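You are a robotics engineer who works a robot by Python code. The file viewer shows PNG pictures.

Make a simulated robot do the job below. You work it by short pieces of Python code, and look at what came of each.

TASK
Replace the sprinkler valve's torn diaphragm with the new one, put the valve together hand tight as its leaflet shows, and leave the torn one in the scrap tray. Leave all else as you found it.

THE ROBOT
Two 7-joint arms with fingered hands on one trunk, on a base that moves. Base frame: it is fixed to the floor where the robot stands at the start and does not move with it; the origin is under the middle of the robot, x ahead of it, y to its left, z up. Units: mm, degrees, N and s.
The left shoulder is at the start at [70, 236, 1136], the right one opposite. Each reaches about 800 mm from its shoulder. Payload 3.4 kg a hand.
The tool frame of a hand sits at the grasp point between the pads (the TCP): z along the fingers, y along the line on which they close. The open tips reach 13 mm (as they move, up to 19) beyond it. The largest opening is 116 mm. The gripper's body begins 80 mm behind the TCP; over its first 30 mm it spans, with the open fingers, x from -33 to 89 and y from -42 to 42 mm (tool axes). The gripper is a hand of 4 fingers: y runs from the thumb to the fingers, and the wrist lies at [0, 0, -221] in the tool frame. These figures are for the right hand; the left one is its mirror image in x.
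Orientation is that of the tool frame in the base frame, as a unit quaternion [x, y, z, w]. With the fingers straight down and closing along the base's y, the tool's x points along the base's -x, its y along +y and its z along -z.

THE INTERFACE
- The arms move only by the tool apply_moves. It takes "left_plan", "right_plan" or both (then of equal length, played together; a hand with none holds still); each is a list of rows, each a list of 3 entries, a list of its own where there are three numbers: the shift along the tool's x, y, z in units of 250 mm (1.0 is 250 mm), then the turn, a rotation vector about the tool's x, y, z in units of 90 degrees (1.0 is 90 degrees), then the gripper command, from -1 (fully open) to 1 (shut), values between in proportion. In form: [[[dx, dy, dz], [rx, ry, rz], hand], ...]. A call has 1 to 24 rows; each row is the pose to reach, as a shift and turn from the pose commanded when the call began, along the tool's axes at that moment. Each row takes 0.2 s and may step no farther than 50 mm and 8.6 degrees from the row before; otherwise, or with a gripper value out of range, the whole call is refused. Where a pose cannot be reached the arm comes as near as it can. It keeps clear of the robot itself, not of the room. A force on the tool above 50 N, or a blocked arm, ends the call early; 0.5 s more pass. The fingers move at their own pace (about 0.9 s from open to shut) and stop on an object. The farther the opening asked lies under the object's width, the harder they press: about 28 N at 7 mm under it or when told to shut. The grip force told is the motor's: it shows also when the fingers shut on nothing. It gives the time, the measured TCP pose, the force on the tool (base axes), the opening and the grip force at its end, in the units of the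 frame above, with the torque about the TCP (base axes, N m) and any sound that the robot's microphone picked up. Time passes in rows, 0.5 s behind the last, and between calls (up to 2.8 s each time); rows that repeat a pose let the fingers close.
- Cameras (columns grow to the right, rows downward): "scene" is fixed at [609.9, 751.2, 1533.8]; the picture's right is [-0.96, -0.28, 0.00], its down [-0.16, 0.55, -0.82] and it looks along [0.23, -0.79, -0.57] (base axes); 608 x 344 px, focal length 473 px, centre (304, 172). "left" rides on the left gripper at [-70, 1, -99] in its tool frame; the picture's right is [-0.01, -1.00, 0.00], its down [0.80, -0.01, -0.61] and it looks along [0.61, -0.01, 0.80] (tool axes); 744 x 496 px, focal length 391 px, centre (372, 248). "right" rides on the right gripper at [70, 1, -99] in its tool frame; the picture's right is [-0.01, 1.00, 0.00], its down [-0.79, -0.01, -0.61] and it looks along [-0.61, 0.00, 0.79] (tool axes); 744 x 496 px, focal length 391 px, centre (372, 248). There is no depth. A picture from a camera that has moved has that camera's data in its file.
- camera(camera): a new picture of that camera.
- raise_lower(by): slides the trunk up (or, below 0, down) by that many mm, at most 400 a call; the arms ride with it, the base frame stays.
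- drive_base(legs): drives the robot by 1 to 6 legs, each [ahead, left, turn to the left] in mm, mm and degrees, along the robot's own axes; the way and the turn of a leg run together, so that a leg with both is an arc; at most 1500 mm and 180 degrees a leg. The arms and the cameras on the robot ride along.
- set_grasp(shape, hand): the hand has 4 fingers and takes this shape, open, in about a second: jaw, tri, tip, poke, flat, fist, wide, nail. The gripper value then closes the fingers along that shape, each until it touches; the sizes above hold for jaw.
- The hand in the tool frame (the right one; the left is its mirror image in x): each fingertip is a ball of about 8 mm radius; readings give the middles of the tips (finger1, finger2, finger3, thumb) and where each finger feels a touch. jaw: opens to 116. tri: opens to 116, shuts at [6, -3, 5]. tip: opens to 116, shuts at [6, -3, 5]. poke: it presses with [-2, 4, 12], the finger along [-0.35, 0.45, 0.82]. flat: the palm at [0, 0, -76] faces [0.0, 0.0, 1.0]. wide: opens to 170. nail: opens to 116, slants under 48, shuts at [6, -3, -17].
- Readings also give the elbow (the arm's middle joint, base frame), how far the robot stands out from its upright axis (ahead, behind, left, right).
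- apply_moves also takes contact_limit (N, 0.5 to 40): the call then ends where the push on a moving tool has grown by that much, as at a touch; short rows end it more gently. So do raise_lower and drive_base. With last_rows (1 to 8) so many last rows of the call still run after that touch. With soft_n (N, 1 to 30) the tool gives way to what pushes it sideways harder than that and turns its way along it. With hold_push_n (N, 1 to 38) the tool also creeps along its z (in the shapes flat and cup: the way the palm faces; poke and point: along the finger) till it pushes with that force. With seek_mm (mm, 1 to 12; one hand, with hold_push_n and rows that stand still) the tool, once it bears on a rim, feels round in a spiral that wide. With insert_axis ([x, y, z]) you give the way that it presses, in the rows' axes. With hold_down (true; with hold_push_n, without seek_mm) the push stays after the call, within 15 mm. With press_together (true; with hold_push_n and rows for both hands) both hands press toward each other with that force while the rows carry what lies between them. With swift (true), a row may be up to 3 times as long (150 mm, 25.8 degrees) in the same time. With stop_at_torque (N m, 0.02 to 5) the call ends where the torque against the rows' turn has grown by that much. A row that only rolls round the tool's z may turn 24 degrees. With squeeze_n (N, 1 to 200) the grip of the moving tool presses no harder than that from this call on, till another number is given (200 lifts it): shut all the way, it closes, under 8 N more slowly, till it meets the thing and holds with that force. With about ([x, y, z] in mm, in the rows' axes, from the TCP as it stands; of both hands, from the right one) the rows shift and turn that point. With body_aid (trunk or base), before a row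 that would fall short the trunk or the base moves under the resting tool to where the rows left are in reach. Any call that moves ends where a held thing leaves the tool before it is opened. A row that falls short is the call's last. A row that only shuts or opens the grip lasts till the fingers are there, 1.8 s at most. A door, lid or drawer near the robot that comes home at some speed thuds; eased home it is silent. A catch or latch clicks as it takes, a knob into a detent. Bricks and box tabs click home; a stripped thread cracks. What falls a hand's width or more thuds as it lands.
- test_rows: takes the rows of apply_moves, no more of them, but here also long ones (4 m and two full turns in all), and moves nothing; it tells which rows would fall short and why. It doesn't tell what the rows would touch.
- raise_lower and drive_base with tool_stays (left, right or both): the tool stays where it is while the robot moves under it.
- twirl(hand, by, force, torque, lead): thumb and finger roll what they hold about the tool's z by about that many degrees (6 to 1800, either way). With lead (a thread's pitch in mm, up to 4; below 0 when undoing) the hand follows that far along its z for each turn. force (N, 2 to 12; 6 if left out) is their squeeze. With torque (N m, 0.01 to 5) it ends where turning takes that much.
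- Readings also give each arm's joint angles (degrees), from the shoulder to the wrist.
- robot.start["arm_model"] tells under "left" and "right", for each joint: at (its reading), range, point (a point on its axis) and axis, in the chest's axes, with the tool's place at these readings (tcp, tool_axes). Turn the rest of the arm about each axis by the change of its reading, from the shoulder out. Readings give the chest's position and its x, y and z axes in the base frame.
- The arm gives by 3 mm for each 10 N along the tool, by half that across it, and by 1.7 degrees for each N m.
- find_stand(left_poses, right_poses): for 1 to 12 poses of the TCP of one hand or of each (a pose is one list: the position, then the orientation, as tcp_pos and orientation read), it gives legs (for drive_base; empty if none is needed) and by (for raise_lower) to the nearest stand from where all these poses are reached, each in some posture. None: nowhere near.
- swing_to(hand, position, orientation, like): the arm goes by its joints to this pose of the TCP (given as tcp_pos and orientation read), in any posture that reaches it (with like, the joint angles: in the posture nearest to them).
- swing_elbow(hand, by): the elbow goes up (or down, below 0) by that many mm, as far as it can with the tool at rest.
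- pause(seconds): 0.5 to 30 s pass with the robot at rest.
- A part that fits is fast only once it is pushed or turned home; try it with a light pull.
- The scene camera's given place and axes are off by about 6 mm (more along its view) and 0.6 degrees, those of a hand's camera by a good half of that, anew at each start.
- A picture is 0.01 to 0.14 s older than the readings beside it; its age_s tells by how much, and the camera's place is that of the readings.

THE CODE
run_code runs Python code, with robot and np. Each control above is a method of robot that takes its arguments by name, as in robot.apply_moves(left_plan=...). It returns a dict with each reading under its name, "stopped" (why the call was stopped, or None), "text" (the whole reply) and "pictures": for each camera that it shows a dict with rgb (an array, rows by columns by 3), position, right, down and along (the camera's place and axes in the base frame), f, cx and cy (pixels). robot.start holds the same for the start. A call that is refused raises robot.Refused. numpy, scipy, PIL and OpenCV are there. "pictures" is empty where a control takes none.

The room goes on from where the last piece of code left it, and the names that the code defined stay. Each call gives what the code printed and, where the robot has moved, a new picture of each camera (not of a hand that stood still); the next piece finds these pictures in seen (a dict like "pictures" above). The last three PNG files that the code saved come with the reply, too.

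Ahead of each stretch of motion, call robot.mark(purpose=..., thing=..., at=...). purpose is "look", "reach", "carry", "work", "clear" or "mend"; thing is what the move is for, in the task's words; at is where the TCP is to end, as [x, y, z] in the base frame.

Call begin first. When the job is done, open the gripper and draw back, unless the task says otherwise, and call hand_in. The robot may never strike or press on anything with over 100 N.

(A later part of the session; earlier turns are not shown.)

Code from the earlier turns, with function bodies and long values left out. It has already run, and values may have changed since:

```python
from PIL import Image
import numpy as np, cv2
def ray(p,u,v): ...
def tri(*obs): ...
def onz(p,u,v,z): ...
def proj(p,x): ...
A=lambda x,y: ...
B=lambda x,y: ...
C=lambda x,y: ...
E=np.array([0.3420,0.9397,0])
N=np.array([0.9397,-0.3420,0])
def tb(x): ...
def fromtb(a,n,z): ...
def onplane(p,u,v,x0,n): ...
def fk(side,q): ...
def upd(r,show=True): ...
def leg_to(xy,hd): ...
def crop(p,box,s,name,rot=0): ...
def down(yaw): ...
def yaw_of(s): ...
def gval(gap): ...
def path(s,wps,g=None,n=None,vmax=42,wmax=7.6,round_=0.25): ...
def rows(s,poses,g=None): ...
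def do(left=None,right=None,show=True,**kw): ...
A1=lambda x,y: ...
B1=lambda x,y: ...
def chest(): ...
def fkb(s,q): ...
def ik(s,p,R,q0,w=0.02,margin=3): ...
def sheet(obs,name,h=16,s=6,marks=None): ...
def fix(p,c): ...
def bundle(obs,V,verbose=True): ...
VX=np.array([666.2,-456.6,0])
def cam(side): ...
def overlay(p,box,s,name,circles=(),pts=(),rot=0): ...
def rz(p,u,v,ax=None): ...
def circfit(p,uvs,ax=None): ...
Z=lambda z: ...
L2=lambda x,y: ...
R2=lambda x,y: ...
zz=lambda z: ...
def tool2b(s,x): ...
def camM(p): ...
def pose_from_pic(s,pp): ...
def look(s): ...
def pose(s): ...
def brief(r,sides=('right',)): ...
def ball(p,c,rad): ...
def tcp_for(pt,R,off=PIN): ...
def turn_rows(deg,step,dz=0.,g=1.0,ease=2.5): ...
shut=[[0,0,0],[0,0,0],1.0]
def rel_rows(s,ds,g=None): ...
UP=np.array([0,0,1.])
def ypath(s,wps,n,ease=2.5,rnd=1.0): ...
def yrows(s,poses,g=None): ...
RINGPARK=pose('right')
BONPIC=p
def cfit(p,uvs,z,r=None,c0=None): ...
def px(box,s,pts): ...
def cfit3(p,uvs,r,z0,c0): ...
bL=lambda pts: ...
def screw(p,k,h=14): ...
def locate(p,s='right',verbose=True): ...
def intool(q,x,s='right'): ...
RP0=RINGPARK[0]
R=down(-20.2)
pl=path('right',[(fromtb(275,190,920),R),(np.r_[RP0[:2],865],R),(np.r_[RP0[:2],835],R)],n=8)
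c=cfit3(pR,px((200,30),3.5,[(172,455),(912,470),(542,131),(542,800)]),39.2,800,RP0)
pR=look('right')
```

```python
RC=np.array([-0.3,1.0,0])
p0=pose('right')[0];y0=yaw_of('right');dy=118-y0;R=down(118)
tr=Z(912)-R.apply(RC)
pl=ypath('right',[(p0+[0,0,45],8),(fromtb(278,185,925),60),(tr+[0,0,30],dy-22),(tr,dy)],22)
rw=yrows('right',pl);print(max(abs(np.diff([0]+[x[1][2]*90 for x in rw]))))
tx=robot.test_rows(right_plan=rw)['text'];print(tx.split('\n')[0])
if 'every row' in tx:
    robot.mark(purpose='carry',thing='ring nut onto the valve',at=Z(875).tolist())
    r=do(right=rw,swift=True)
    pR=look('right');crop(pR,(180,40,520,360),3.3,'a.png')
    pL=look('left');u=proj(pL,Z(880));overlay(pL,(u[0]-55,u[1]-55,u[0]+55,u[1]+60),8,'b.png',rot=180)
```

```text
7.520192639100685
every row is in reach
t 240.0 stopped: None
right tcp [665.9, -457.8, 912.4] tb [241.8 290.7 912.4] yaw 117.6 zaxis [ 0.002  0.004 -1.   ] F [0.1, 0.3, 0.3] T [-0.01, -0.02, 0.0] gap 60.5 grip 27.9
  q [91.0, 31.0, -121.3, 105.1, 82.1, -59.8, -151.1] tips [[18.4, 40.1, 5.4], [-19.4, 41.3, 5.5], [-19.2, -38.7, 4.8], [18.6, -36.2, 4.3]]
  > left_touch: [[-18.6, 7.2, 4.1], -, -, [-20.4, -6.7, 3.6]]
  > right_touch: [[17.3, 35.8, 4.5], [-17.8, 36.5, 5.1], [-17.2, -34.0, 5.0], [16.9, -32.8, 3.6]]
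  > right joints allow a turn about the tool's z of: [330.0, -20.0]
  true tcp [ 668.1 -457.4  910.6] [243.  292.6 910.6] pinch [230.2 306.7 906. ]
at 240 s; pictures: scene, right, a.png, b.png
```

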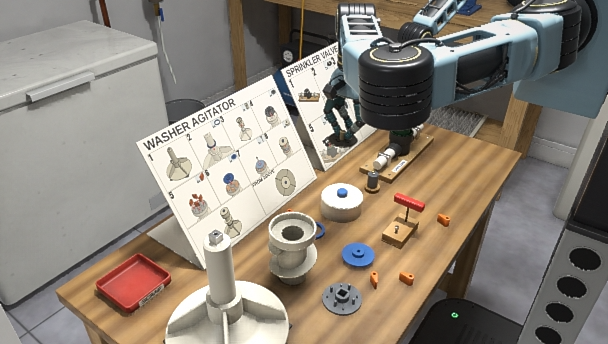

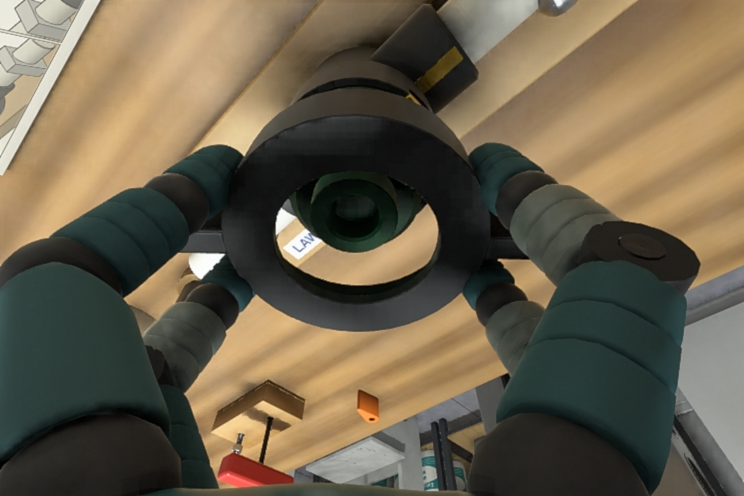

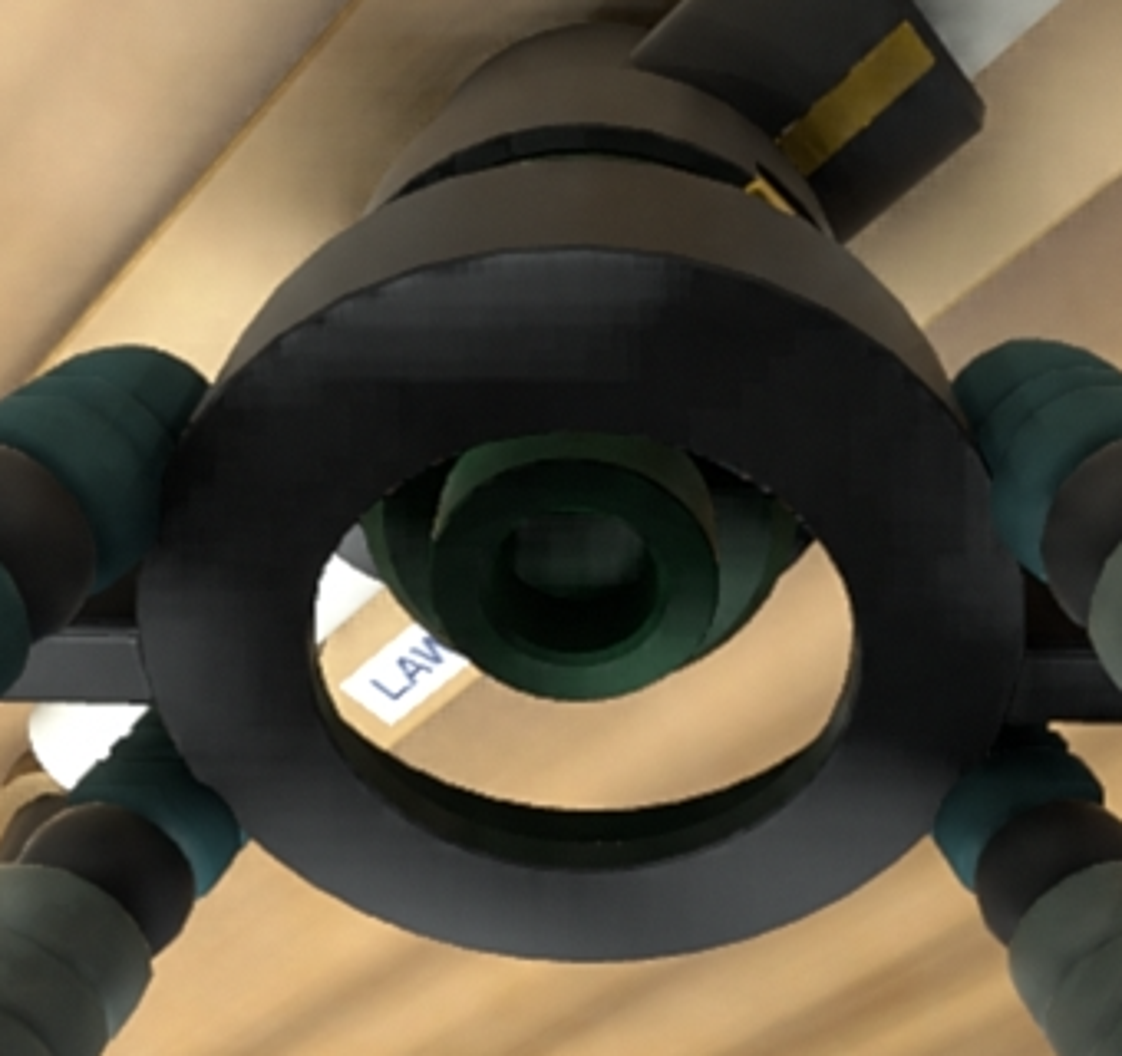

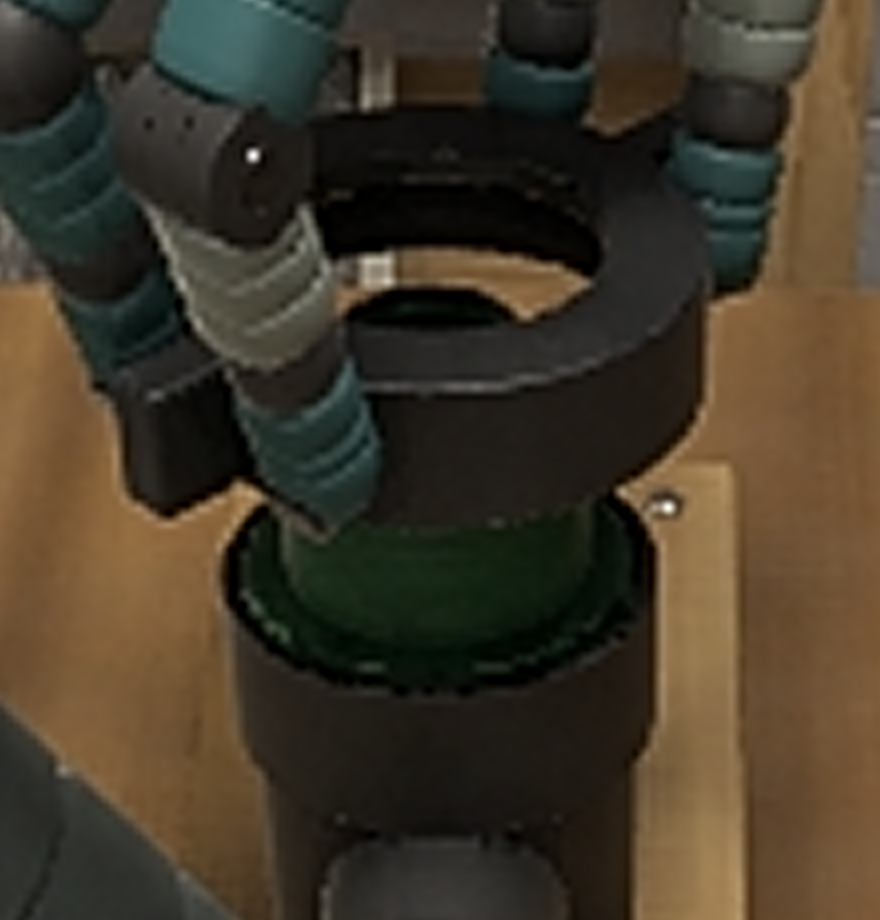

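```python
bx=(180,40);s=3.3;z=pose('right')[0][2]
rp=px(bx,s,[(138,610),(1024,620),(582,246),(582,960),(250,847),(930,835)])
a=cfit3(pR,rp,39.2,z+5,VX)
npts=px(bx,s,[(432,575),(718,578),(575,458),(575,701)])
b=cfit3(pR,npts,14.3,902,VX);b2=cfit(pR,npts,902,14.3,VX);b3=cfit(pR,npts,902,None,VX)
b4=cfit(pR,px(bx,s,[(590,122),(480,142),(410,185),(690,143),(745,175)]),863,33.8,VX)
```

```text
centre tb [242.4 291.8 916.4] res [-0.3  0.1 -0.1 -0.6  0.7  0.2]
  centre tb [243.3 292.4 901.4] res [-0.1 -0.1  0.1  0.1]
  centre tb [243.  292.6 902. ] r 14.3 res [-0.2 -0.2  0.   0. ]
  centre tb [243.  292.6 902. ] r 14.2 res [-0.1 -0.1  0.1  0.1]
  centre tb [243.1 292.1 863. ] r 33.8 res [ 0.3  0.1 -0.3  0.1 -0.3]
at 240 s; pictures: none, as the robot has not moved
```

```python
c=0.8*E+0.5*N
r=do(right=rel_rows('right',[c-d*UP for d in (4,9,14,19,23,27,30,33,35,37,39,41)]),contact_limit=4)
pR=look('right');crop(pR,(180,40,520,360),3.3,'a.png')
pL=look('left');u=proj(pL,Z(880));overlay(pL,(u[0]-55,u[1]-55,u[0]+55,u[1]+60),8,'b.png',rot=180)
```

```text
t 242.8 stopped: stopped in row 12 (right hand): the force on the tool changed by as much as was asked; the commanded pose now lies on the row's line, as far along as the tool got
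right tcp [667.7, -457.6, 876.0] tb [242.6 292.4 876. ] yaw 118.0 zaxis [-0.005  0.004 -1.   ] F [-0.1, -0.8, -1.2] T [-0.04, 0.12, 0.03] gap 60.5 grip 27.9
  q [86.2, 28.6, -122.4, 100.1, 79.6, -57.1, -152.1] tips [[18.4, 40.1, 5.4], [-19.4, 41.3, 5.5], [-19.2, -38.7, 4.8], [18.6, -36.2, 4.3]]
  > left_touch: [[-18.3, 6.7, 3.8], -, -, [-20.5, -5.9, 4.4]]
  > right_touch: [[17.2, 36.7, 5.0], [-16.2, 36.9, 5.3], [-17.3, -33.9, 4.8], [16.9, -33.4, 4.6]]
  > right joints allow a turn about the tool's z of: [330.0, -20.0]
  > stopped in row 12 (right hand): the force on the tool changed by as much as was asked; the commanded pose now lies on the row's line, as far along as the tool got
  true tcp [ 667.6 -456.7  875.5] [243.4 292.  875.5] pinch [230.7 306.  870.9]
at 243 s; pictures: scene, right, a.png, b.png
```

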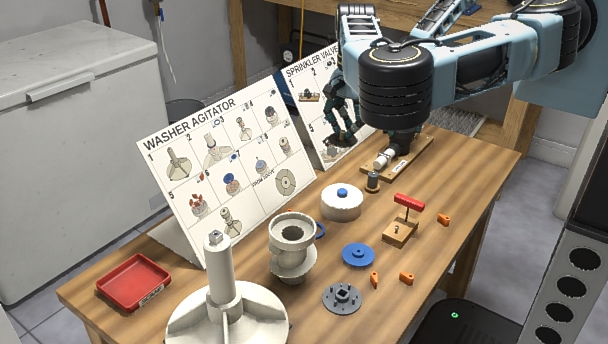

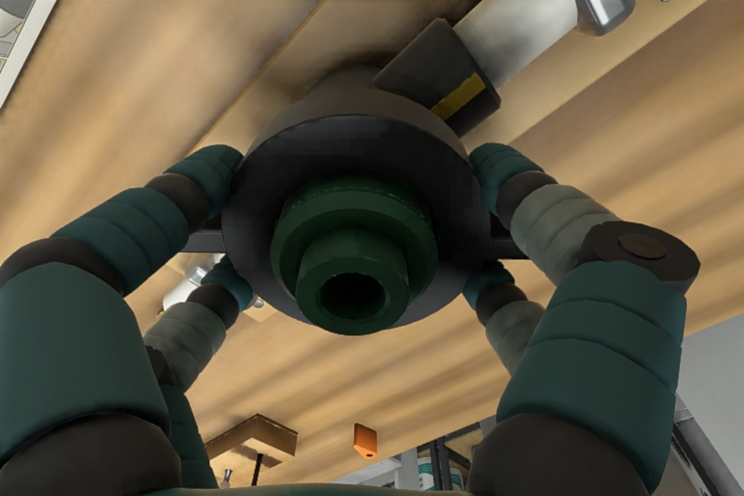

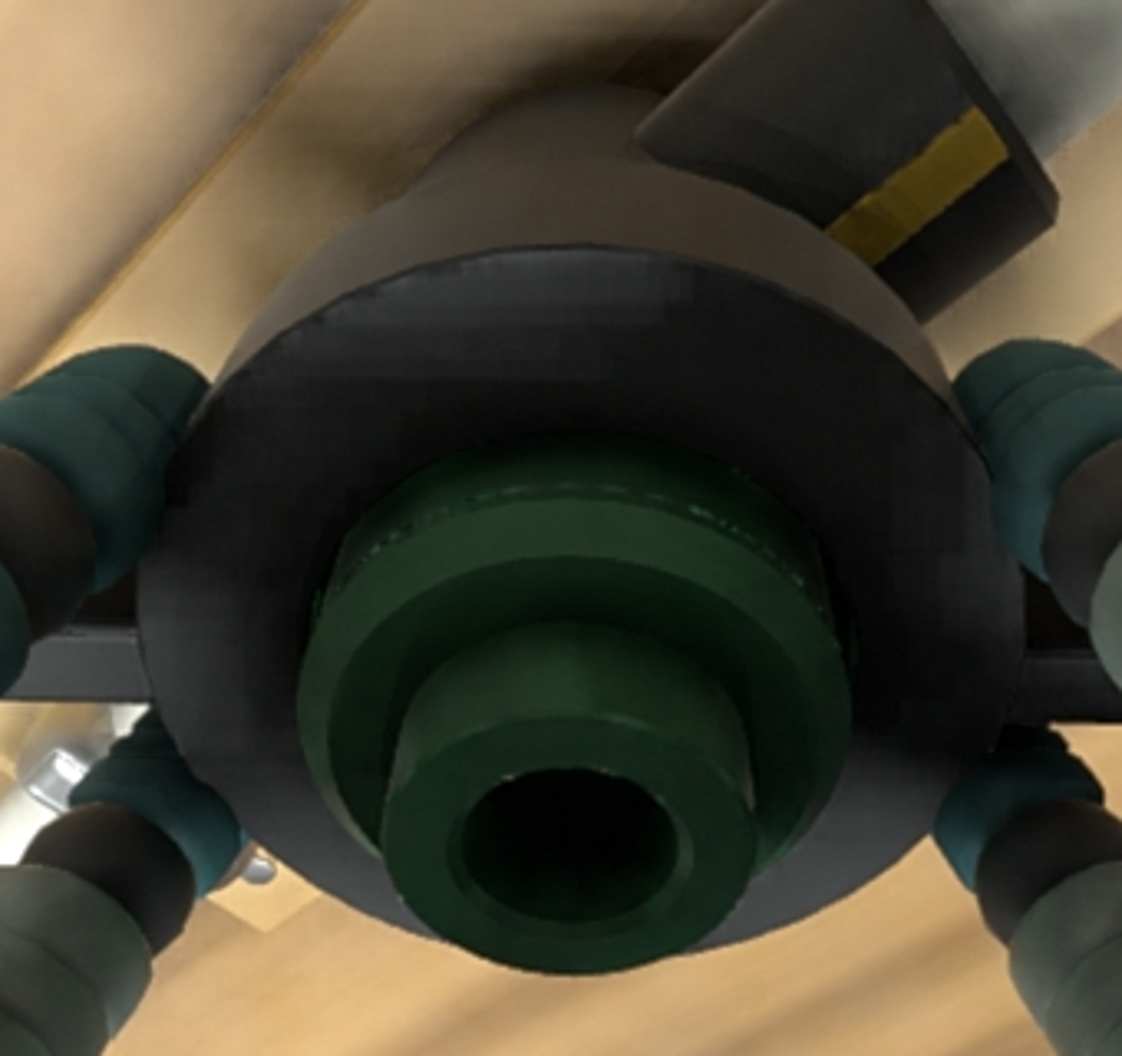

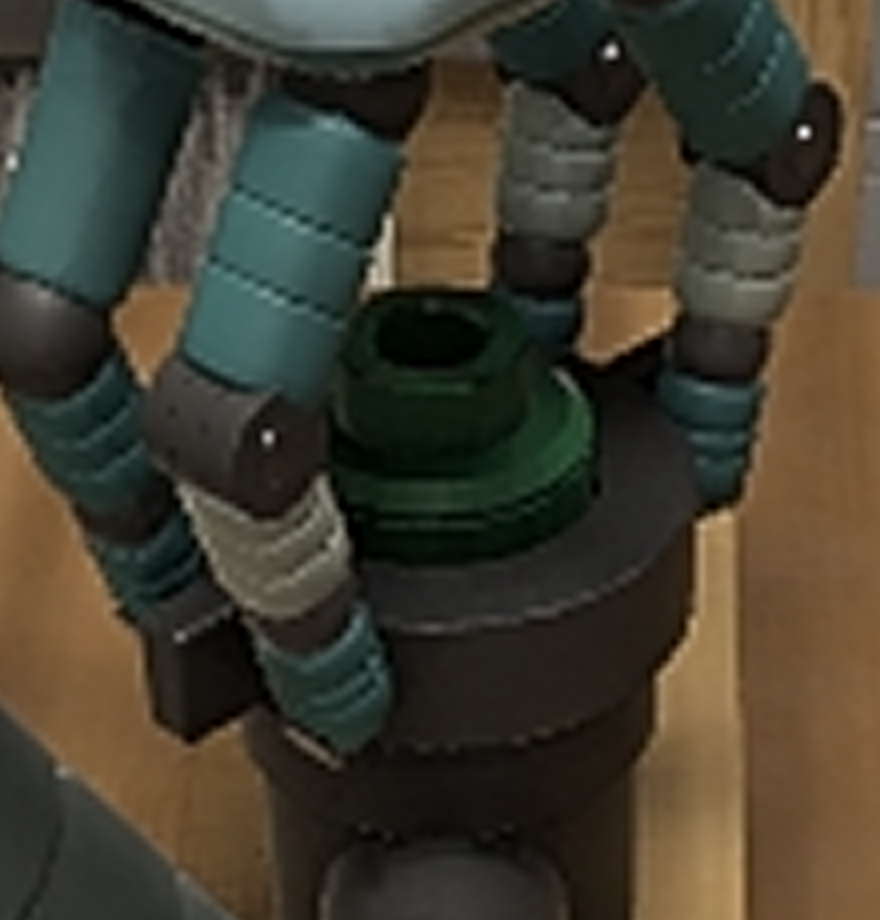

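```python
robot.mark(purpose='work',thing='screw the ring nut on',at=Z(867).tolist())
r=do(right=[shut]+turn_rows(160,8.2),about=[-0.3,1.0,0],hold_push_n=5,stop_at_torque=0.4)
pR=look('right')
```

```text
t 248.1 stopped: None
right tcp [664.3, -457.1, 874.7] tb [241.9 289.  874.7] yaw -41.9 zaxis [ 0.005  0.    -1.   ] F [-4.5, -0.2, 4.5] T [0.03, -0.06, 0.08] gap 60.5 grip 28.1
  q [71.0, 34.4, -104.3, 100.8, 68.3, -68.9, 4.8] tips [[18.4, 40.1, 5.4], [-18.6, 40.4, 5.1], [-19.2, -38.7, 4.8], [18.6, -36.2, 4.3]]
  > left_touch: [[-19.5, 6.5, 4.0], -, -, [-20.1, -6.0, 3.3]]
  > right_touch: [[17.1, 36.2, 5.0], [-17.5, 36.5, 3.6], [-17.6, -33.8, 5.4], [17.3, -33.1, 3.7]]
  > right joints allow a turn about the tool's z of: [220.0, -180.0]
  true tcp [ 665.5 -457.2  873.9] [242.3 290.2 873.9] pinch [249.4 272.6 869.3]
at 248 s; pictures: scene, right
```

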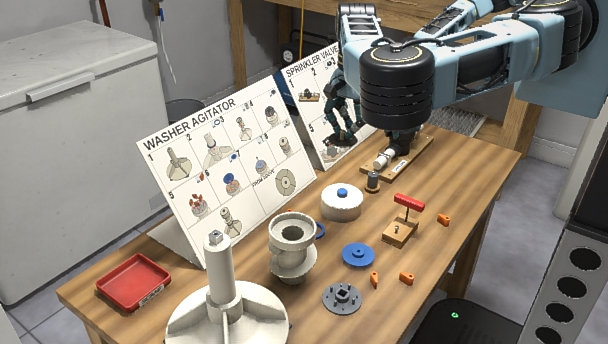

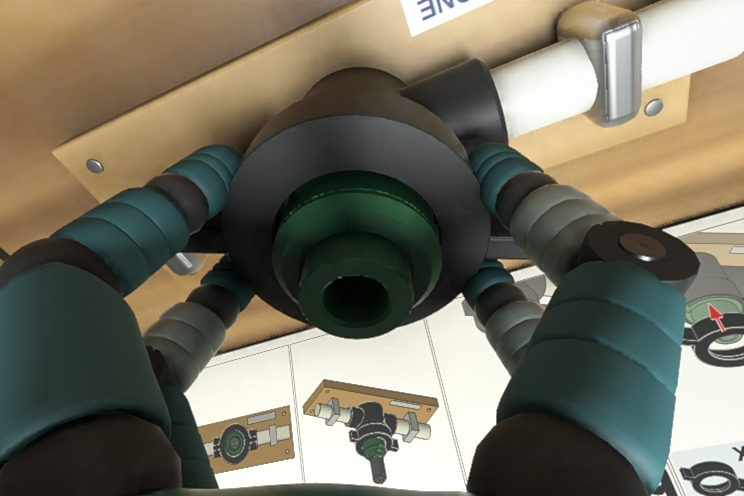

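```python
def addshift(rw,d):
    v=pose('right')[1].inv().apply(np.array(d,float))/250;n=len(rw)
    return [[(np.array(a)+v*min(1,(i+1)/4)).tolist(),b,g] for i,(a,b,g) in enumerate(rw)]
r=do(right=addshift(turn_rows(155,8.2),[-0.5,0,0]),about=[-0.3,1.0,0],hold_push_n=5,stop_at_torque=0.4)
```

```text
t 252.9 stopped: None
right tcp [666.0, -457.8, 874.9] tb [241.8 290.8 874.9] yaw 163.1 zaxis [ 0.005  0.001 -1.   ] F [2.0, -0.8, 2.3] T [-0.21, 0.16, 0.11] gap 60.5 grip 28.1
  q [49.9, 34.6, -79.4, 100.3, 55.4, -82.8, 152.0] tips [[18.4, 40.1, 5.4], [-18.6, 40.4, 5.1], [-19.2, -38.7, 4.8], [18.6, -36.2, 4.3]]
  > left_touch: [[-19.1, 6.5, 3.9], -, -, [-20.0, -5.3, 3.4]]
  > right_touch: [[16.3, 36.8, 4.7], [-17.5, 36.5, 4.6], [-16.7, -33.9, 5.7], [16.9, -33.4, 3.8]]
  > right joints allow a turn about the tool's z of: [70.0, -330.0]
  true tcp [ 668.  -455.5  872.7] [244.7 291.9 872.7] pinch [245.7 310.9 868.3]
at 253 s; pictures: scene, right
```

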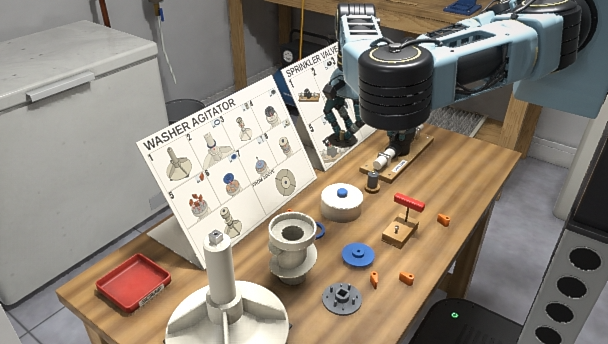

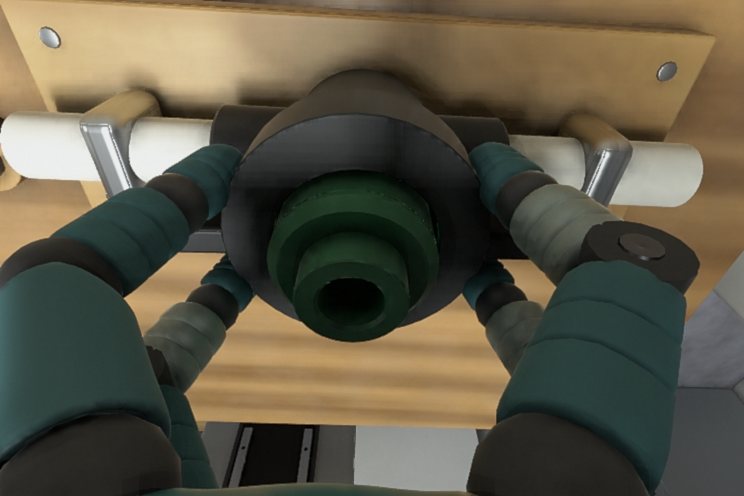

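```python
def back(deg,shift=(0,0,0),step=21):
    s=(np.array(shift,float)/250).tolist()
    return [[[0,0,-0.7/250],[0,0,0],-1.0]]+[[s,a[1],a[2]] for a in turn_rows(-deg,step,g=-1.0)]
try: r=do(right=back(305,(-0.3,0.9,-0.7)))
except robot.Refused as e:
    print(e);r=do(right=back(305,(-0.3,0.9,-0.7)),swift=True)
p=look('right');Image.fromarray(p['rgb']).save('a.png')
r=do(right=[shut,shut],show=False)
r=do(right=turn_rows(305,16,dz=2.6),stop_at_torque=0.4)
p=look('right');Image.fromarray(p['rgb']).save('b.png')
```

```text
t 258.4 stopped: None
right tcp [666.6, -458.1, 872.6] tb [241.8 291.5 872.6] yaw 108.1 zaxis [-0.     0.005 -1.   ] F [-0.3, -0.2, -0.4] T [0.02, -0.02, 0.03] gap 115.4 grip 0.1
  q [78.7, 31.6, -114.2, 99.8, 73.9, -62.4, -143.3] tips [[19.0, 65.6, 3.8], [-19.1, 66.6, 4.9], [-19.4, -65.6, 5.5], [18.2, -66.1, 5.3]]
  > left_touch: [[-18.6, 5.7, 3.6], -, -, [-20.2, -6.0, 4.3]]
  > right joints allow a turn about the tool's z of: [360.0, -30.0]
  true tcp [ 666.8 -456.5  871.2] [243.3 291.1 871.2] pinch [228.4 302.8 866.6]
t 265.9 stopped: None
right tcp [664.7, -458.2, 869.6] tb [241.  289.7 869.6] yaw 162.9 zaxis [ 0.002  0.001 -1.   ] F [-0.7, 1.2, 0.3] T [-0.1, 0.14, 0.09] gap 62.3 grip 27.4
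  q [49.8, 34.6, -79.7, 100.0, 55.3, -82.4, 152.2] tips [[18.6, 38.3, 5.3], [-19.0, 39.9, 5.2], [-18.7, -39.2, 5.1], [19.9, -39.6, 4.0]]
  > left_touch: [[-19.6, 5.9, 4.1], -, -, [-20.7, -5.9, 4.6]]
  > right_touch: [[16.2, 34.5, 5.6], [-16.4, 35.6, 5.0], [-15.8, -34.6, 5.4], [17.9, -35.0, 3.6]]
  > right joints allow a turn about the tool's z of: [70.0, -330.0]
  true tcp [ 667.3 -457.2  869. ] [242.8 291.9 869. ] pinch [243.8 310.9 864.5]
at 266 s; pictures: scene, right, a.png, b.png
```

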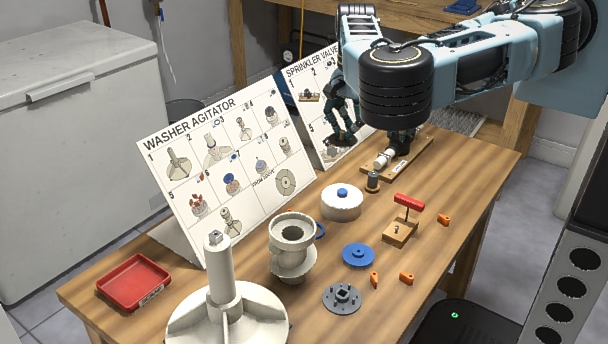

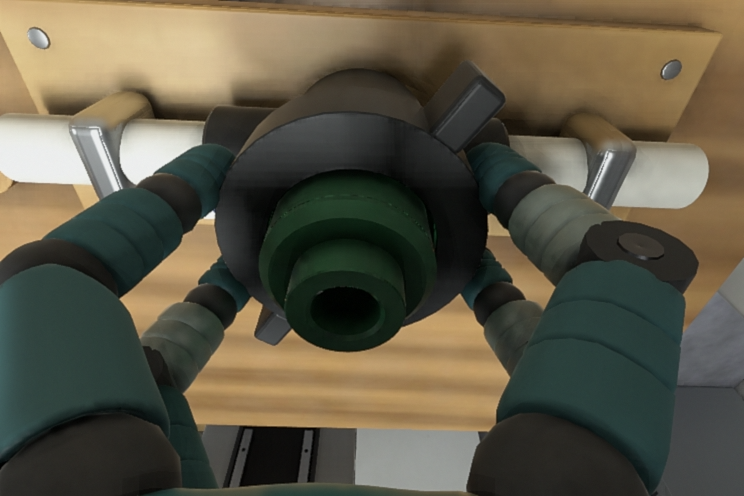

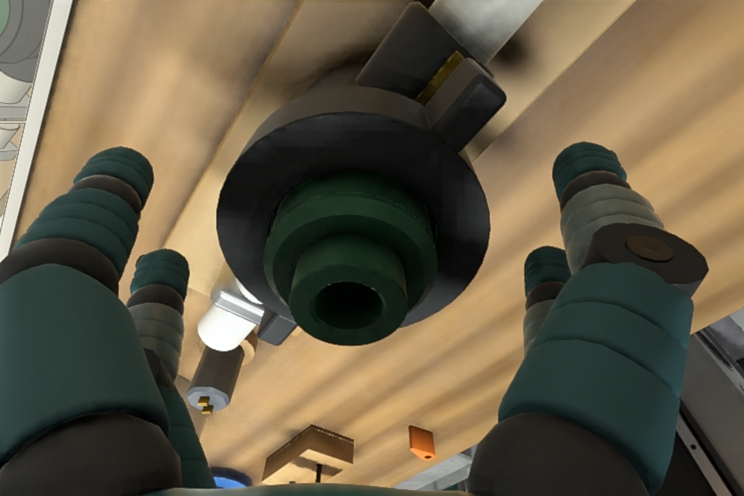

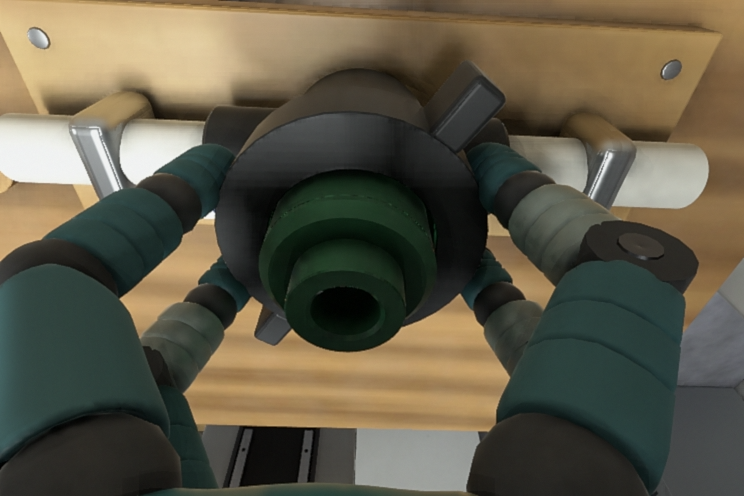

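```python
r=do(right=back(305,(0,0,-0.5)),show=False)
r=do(right=[shut,shut],show=False)
r=do(right=turn_rows(305,16,dz=2.4),stop_at_torque=0.4)
p=look('right');crop(p,(180,20,520,380),3,'b.png')
```

```text
t 278.3 stopped: None
right tcp [666.4, -457.1, 867.8] tb [242.6 291.  867.8] yaw 162.8 zaxis [-0.     0.003 -1.   ] F [-1.6, 0.8, -0.1] T [-0.04, 0.13, 0.1] gap 61.7 grip 27.9
  q [49.2, 34.4, -79.3, 99.4, 55.0, -82.3, 151.8] tips [[18.9, 39.2, 5.0], [-19.2, 38.8, 5.6], [-19.4, -39.7, 4.3], [18.2, -38.1, 4.3]]
  > left_touch: [[-19.3, 6.0, 3.9], -, -, [-20.6, -5.9, 4.2]]
  > right_touch: [[17.0, 35.0, 5.1], [-16.5, 35.2, 5.3], [-17.0, -35.1, 4.9], [16.9, -35.6, 4.2]]
  > right joints allow a turn about the tool's z of: [70.0, -330.0]
  true tcp [ 666.4 -456.4  866.5] [243.3 290.7 866.5] pinch [244.2 309.7 862. ]
at 278 s; pictures: scene, b.png
```

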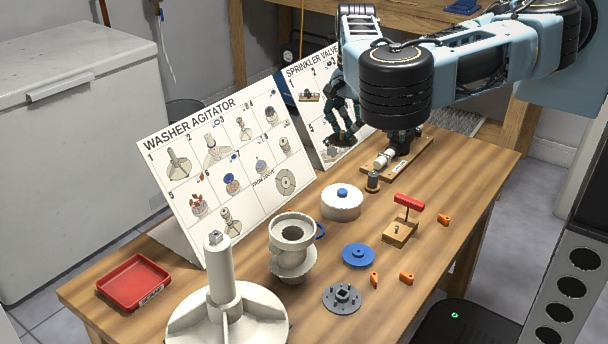

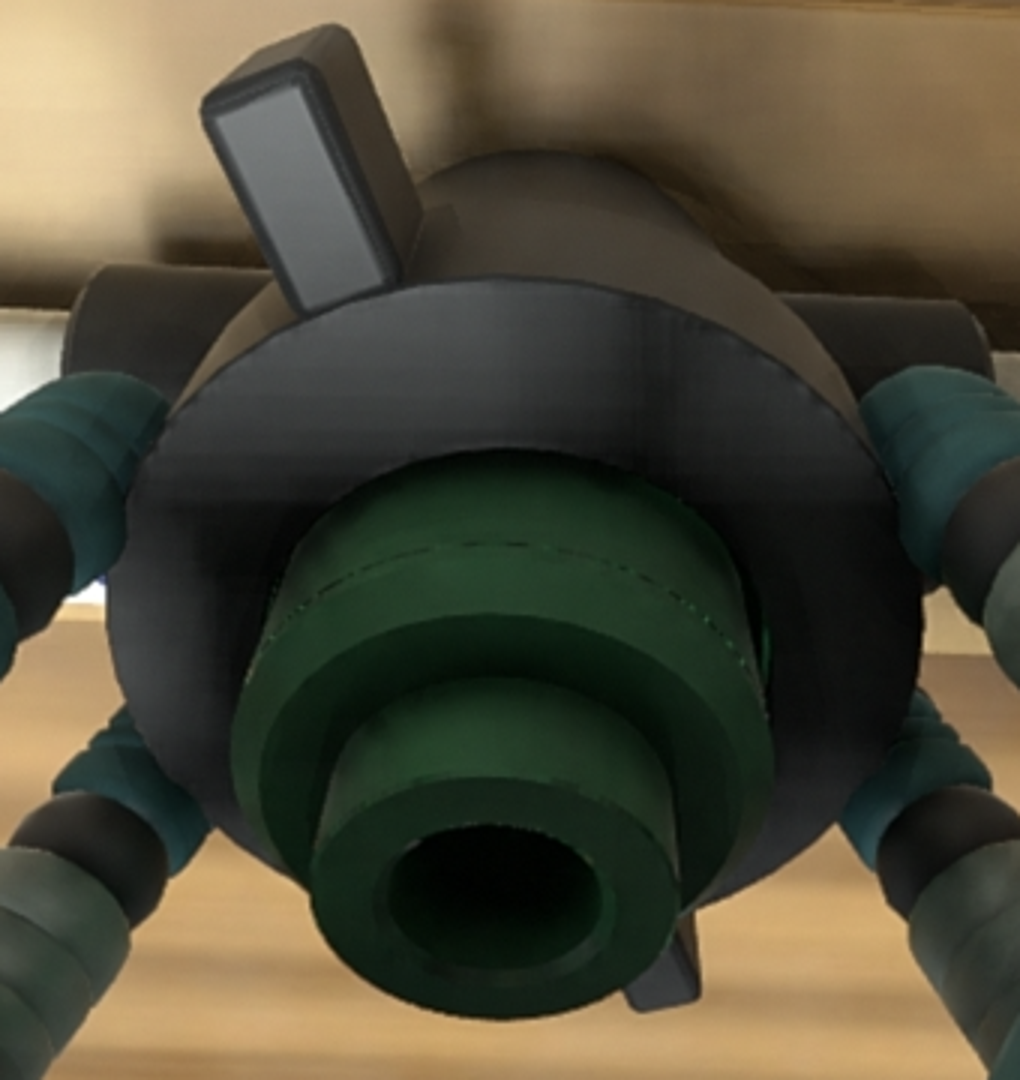

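```python
r=do(right=back(290,(0,0,-0.3)),show=False)
r=do(right=[shut,shut],show=False)
p=look('right');Image.fromarray(p['rgb']).save('a.png');Y0=yaw_of('right');print(Y0)
r=do(right=turn_rows(170,7.6,dz=1.3),stop_at_torque=0.3)
p=look('right');crop(p,(150,20,560,380),2.6,'b.png')
```

```text
92.95968422890547
t 291.3 stopped: None
right tcp [664.7, -458.5, 867.1] tb [240.7 289.8 867.1] yaw -76.7 zaxis [-0.001 -0.001 -1.   ] F [-1.2, -2.8, 0.0] T [-0.06, -0.09, 0.15] gap 61.3 grip 27.3
  q [63.0, 34.9, -95.9, 99.6, 63.4, -73.5, 36.9] tips [[18.4, 40.2, 5.1], [-19.5, 39.9, 5.0], [-19.0, -38.8, 5.4], [20.2, -38.8, 3.9]]
  > left_touch: [[-18.9, 5.6, 4.2], -, -, [-19.4, -6.7, 4.2]]
  > right_touch: [[16.9, 36.0, 4.9], [-17.3, 34.2, 4.8], [-17.2, -34.1, 4.6], [17.9, -33.9, 4.0]]
  > right joints allow a turn about the tool's z of: [190.0, -210.0]
  true tcp [ 666.  -457.1  865.6] [242.5 290.5 865.6] pinch [258.4 280.1 861. ]
at 291 s; pictures: scene, right, a.png, b.png
```

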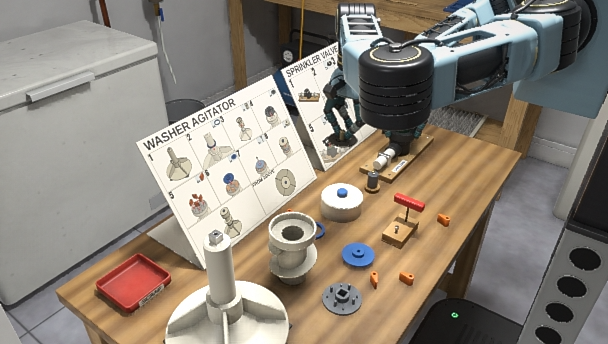

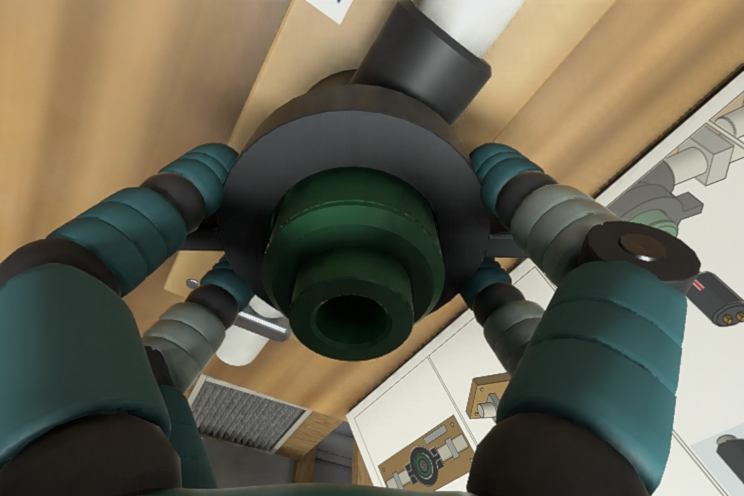

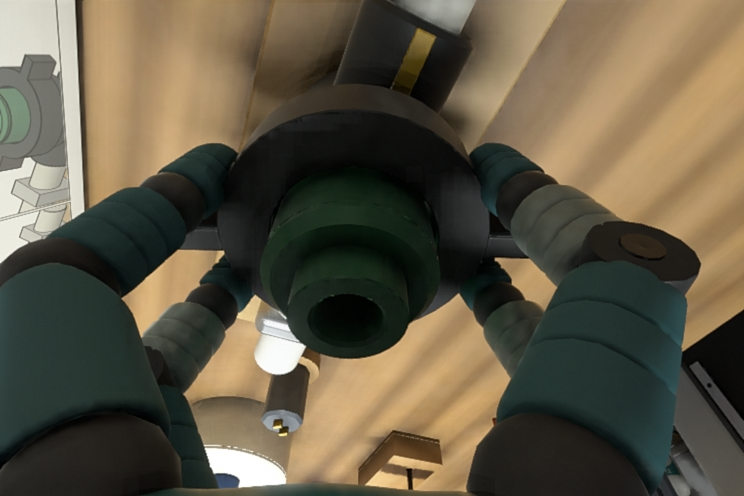

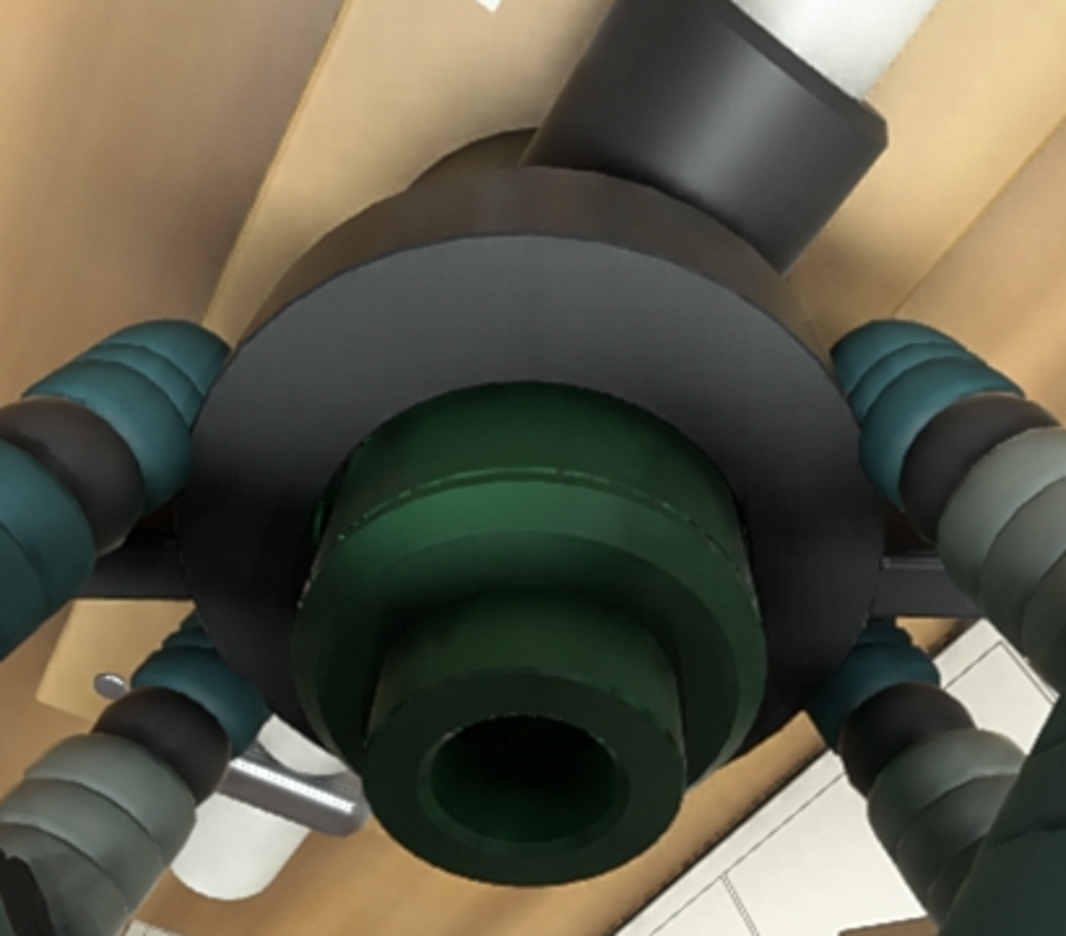

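```python
r=do(right=turn_rows(66,3,dz=0.5),stop_at_torque=0.4)
```

```text
t 293.5 stopped: stopped in row 8 (right hand): the torque grew by the amount asked; the commanded pose is now the measured one
right tcp [664.6, -458.4, 867.0] tb [240.8 289.7 867. ] yaw -93.6 zaxis [-0.001 -0.003 -1.   ] F [-1.4, 0.6, 0.2] T [-0.05, -0.07, 0.02] gap 61.2 grip 28.1
  q [60.7, 35.0, -93.2, 99.5, 62.0, -75.1, 53.0] tips [[18.4, 40.2, 5.1], [-19.5, 39.9, 5.0], [-19.0, -38.8, 5.4], [18.4, -37.8, 3.9]]
  > left_touch: [[-18.8, 5.1, 3.6], -, -, [-20.2, -6.3, 4.2]]
  > right_touch: [[16.5, 35.7, 5.4], [-17.0, 34.7, 4.7], [-17.0, -33.9, 4.8], [17.0, -34.4, 3.8]]
  > right joints allow a turn about the tool's z of: [170.0, -230.0]
  > stopped in row 8 (right hand): the torque grew by the amount asked; the commanded pose is now the measured one
  true tcp [ 665.5 -457.3  865.7] [242.2 290.2 865.7] pinch [260.4 284.8 861.2]
at 294 s; pictures: scene, right
```

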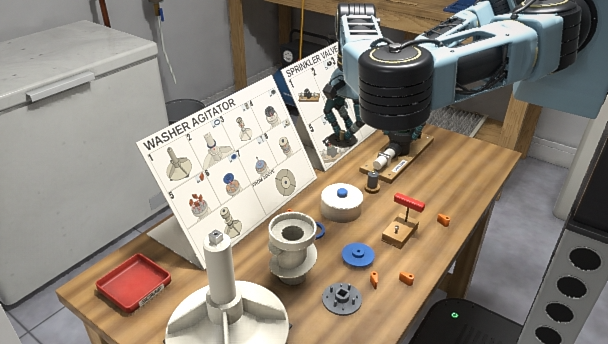

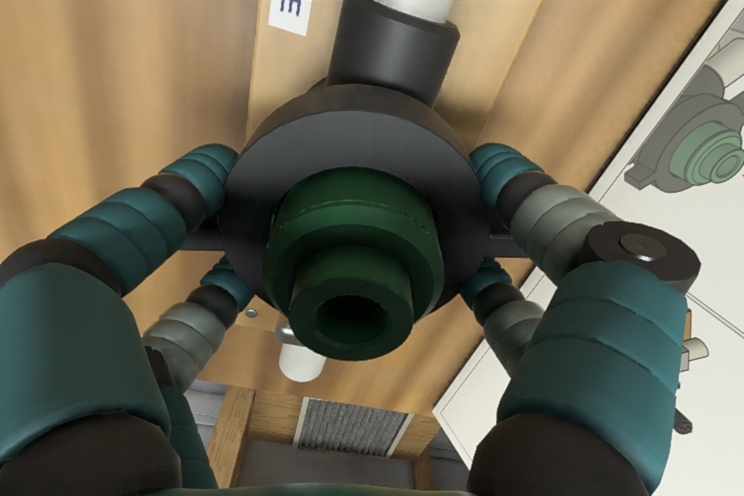

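```python
r=do(right=[[[0,0,0],[0,0,d/90],1.0] for d in (0.7,1.4,2.1,2.8,3.5)],stop_at_torque=1.0)
p=look('right');crop(p,(150,20,560,380),2.6,'b.png')
```

```text
t 295.6 stopped: None
right tcp [664.5, -458.3, 866.9] tb [240.9 289.6 866.9] yaw -95.8 zaxis [-0.002 -0.006 -1.   ] F [-1.2, 0.5, 1.0] T [-0.01, -0.03, 0.8] gap 61.2 grip 28.3
  q [60.3, 34.8, -92.8, 99.4, 61.6, -75.6, 55.3] tips [[18.4, 40.2, 5.1], [-19.5, 39.9, 5.0], [-19.5, -37.6, 4.6], [18.4, -37.8, 3.9]]
  > left_touch: [[-18.8, 6.0, 3.7], -, -, [-19.5, -5.9, 3.7]]
  > right_touch: [[17.2, 35.9, 5.4], [-17.0, 34.9, 5.5], [-16.8, -33.8, 5.1], [17.5, -34.0, 4.1]]
  > right joints allow a turn about the tool's z of: [170.0, -230.0]
  true tcp [ 666.  -457.3  865.5] [242.3 290.6 865.5] pinch [260.7 286.  860.8]
at 296 s; pictures: scene, b.png
```

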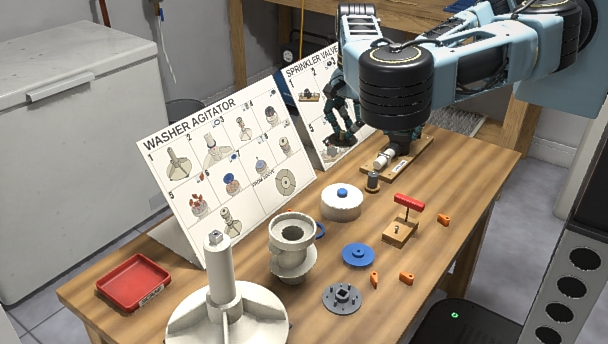

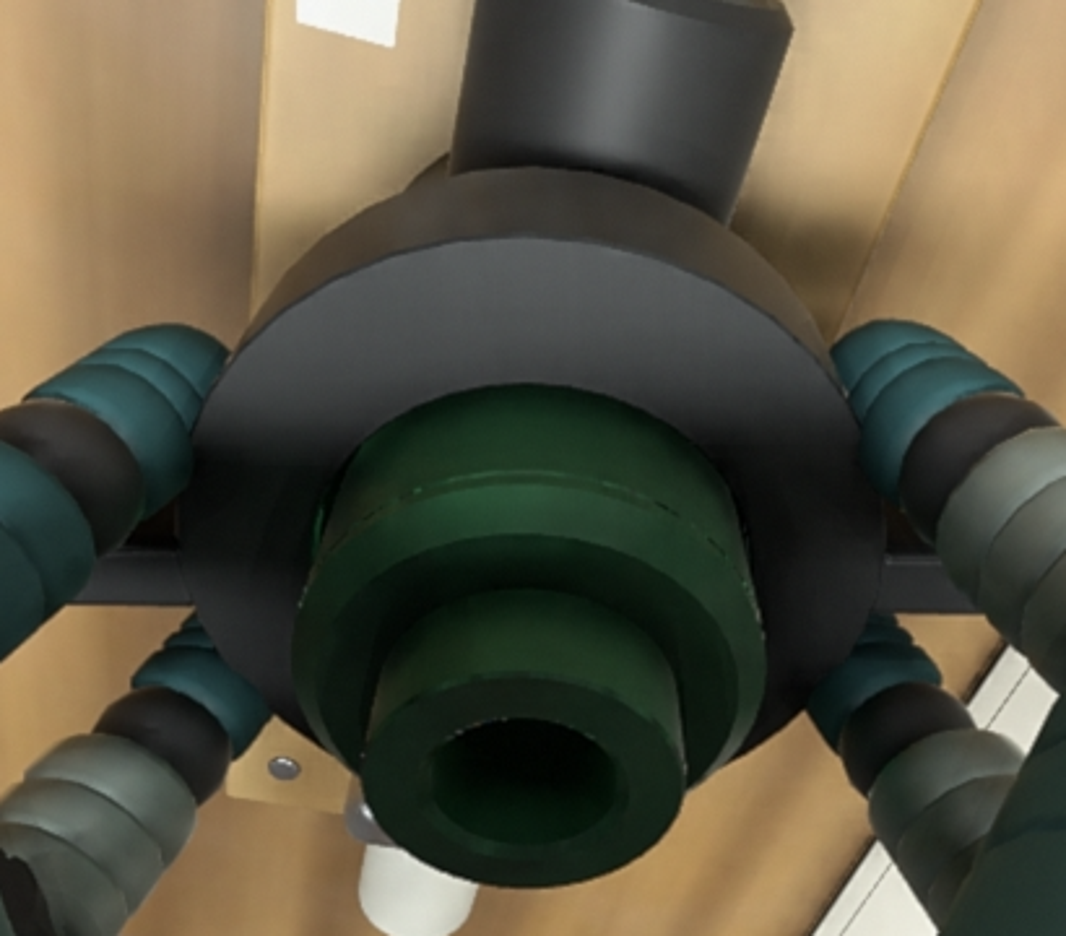

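```python
r=do(right=[[[0,0,0],[0,0,d/90],1.0] for d in (0.5,1.0,1.5)],stop_at_torque=0.45)
p=look('right');crop(p,(150,20,560,380),2.6,'b.png')
```

```text
t 296.8 stopped: None
right tcp [664.5, -458.3, 866.8] tb [240.9 289.6 866.8] yaw -96.9 zaxis [-0.002 -0.007 -1.   ] F [-0.9, -0.3, 1.9] T [-0.02, -0.05, 0.85] gap 61.2 grip 27.7
  q [60.2, 34.8, -92.6, 99.4, 61.5, -75.7, 56.4] tips [[18.4, 40.2, 5.1], [-19.5, 39.9, 5.0], [-19.5, -37.6, 4.6], [19.3, -39.1, 4.0]]
  > left_touch: [[-18.9, 6.2, 4.2], -, -, [-20.0, -6.5, 3.5]]
  > right_touch: [[16.8, 35.0, 4.8], [-17.2, 34.7, 4.9], [-16.9, -34.1, 4.5], [17.2, -34.1, 4.3]]
  > right joints allow a turn about the tool's z of: [160.0, -230.0]
  true tcp [ 665.6 -456.8  864.6] [242.6 290.1 864.6] pinch [261.1 285.8 860. ]
at 297 s; pictures: scene, b.png
```

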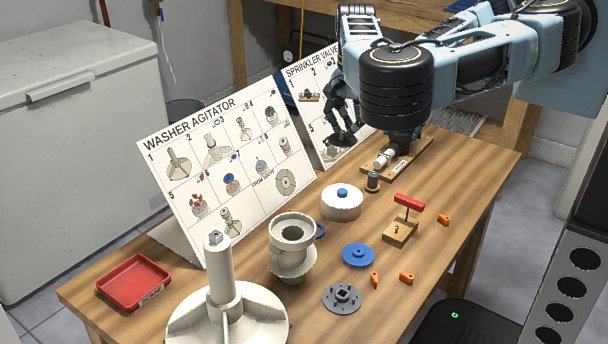

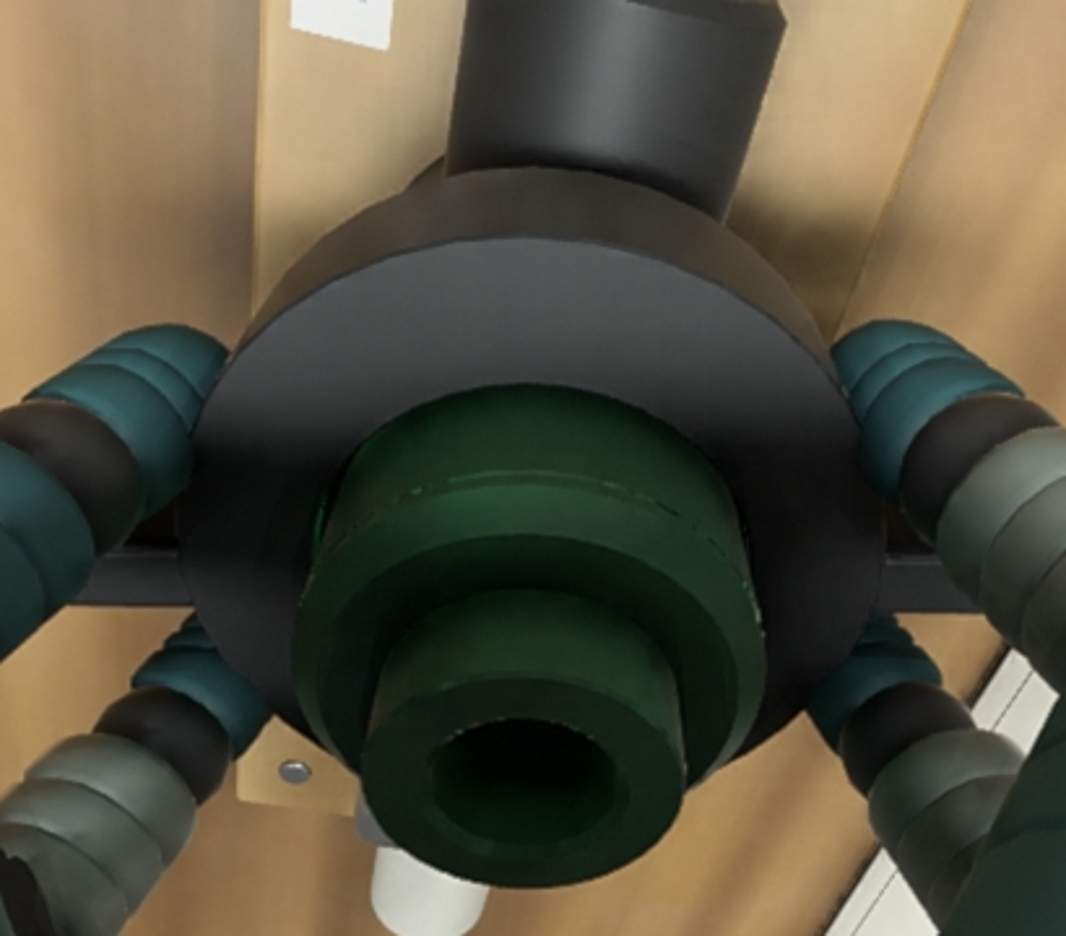

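```python
r=do(right=[[[0,0,0],[0,0,d/90],1.0] for d in (1,2,3.2,4.4,5.5,6.5)],stop_at_torque=0.35)
p=look('right');crop(p,(150,20,560,380),2.6,'b.png')
```

```text
t 298.7 stopped: stopped in row 6 (right hand): the torque grew by the amount asked; the commanded pose is now the measured one
right tcp [664.5, -458.3, 866.9] tb [240.9 289.6 866.9] yaw -101.0 zaxis [-0.003 -0.006 -1.   ] F [0.2, 1.2, 0.0] T [-0.03, -0.05, 0.5] gap 61.2 grip 27.5
  q [59.5, 34.9, -91.9, 99.5, 61.1, -76.1, 60.1] tips [[18.4, 40.2, 5.1], [-19.5, 39.9, 5.0], [-19.5, -37.6, 4.6], [19.1, -38.9, 4.0]]
  > left_touch: [[-19.3, 5.8, 3.5], -, -, [-20.2, -5.9, 3.5]]
  > right_touch: [[16.8, 34.9, 5.0], [-16.9, 34.9, 4.4], [-16.5, -34.0, 5.1], [16.9, -34.3, 4.0]]
  > right joints allow a turn about the tool's z of: [160.0, -240.0]
  > stopped in row 6 (right hand): the torque grew by the amount asked; the commanded pose is now the measured one
  true tcp [ 665.5 -457.5  866.2] [241.9 290.3 866.2] pinch [260.7 287.3 861.5]
at 299 s; pictures: scene, right, b.png
```

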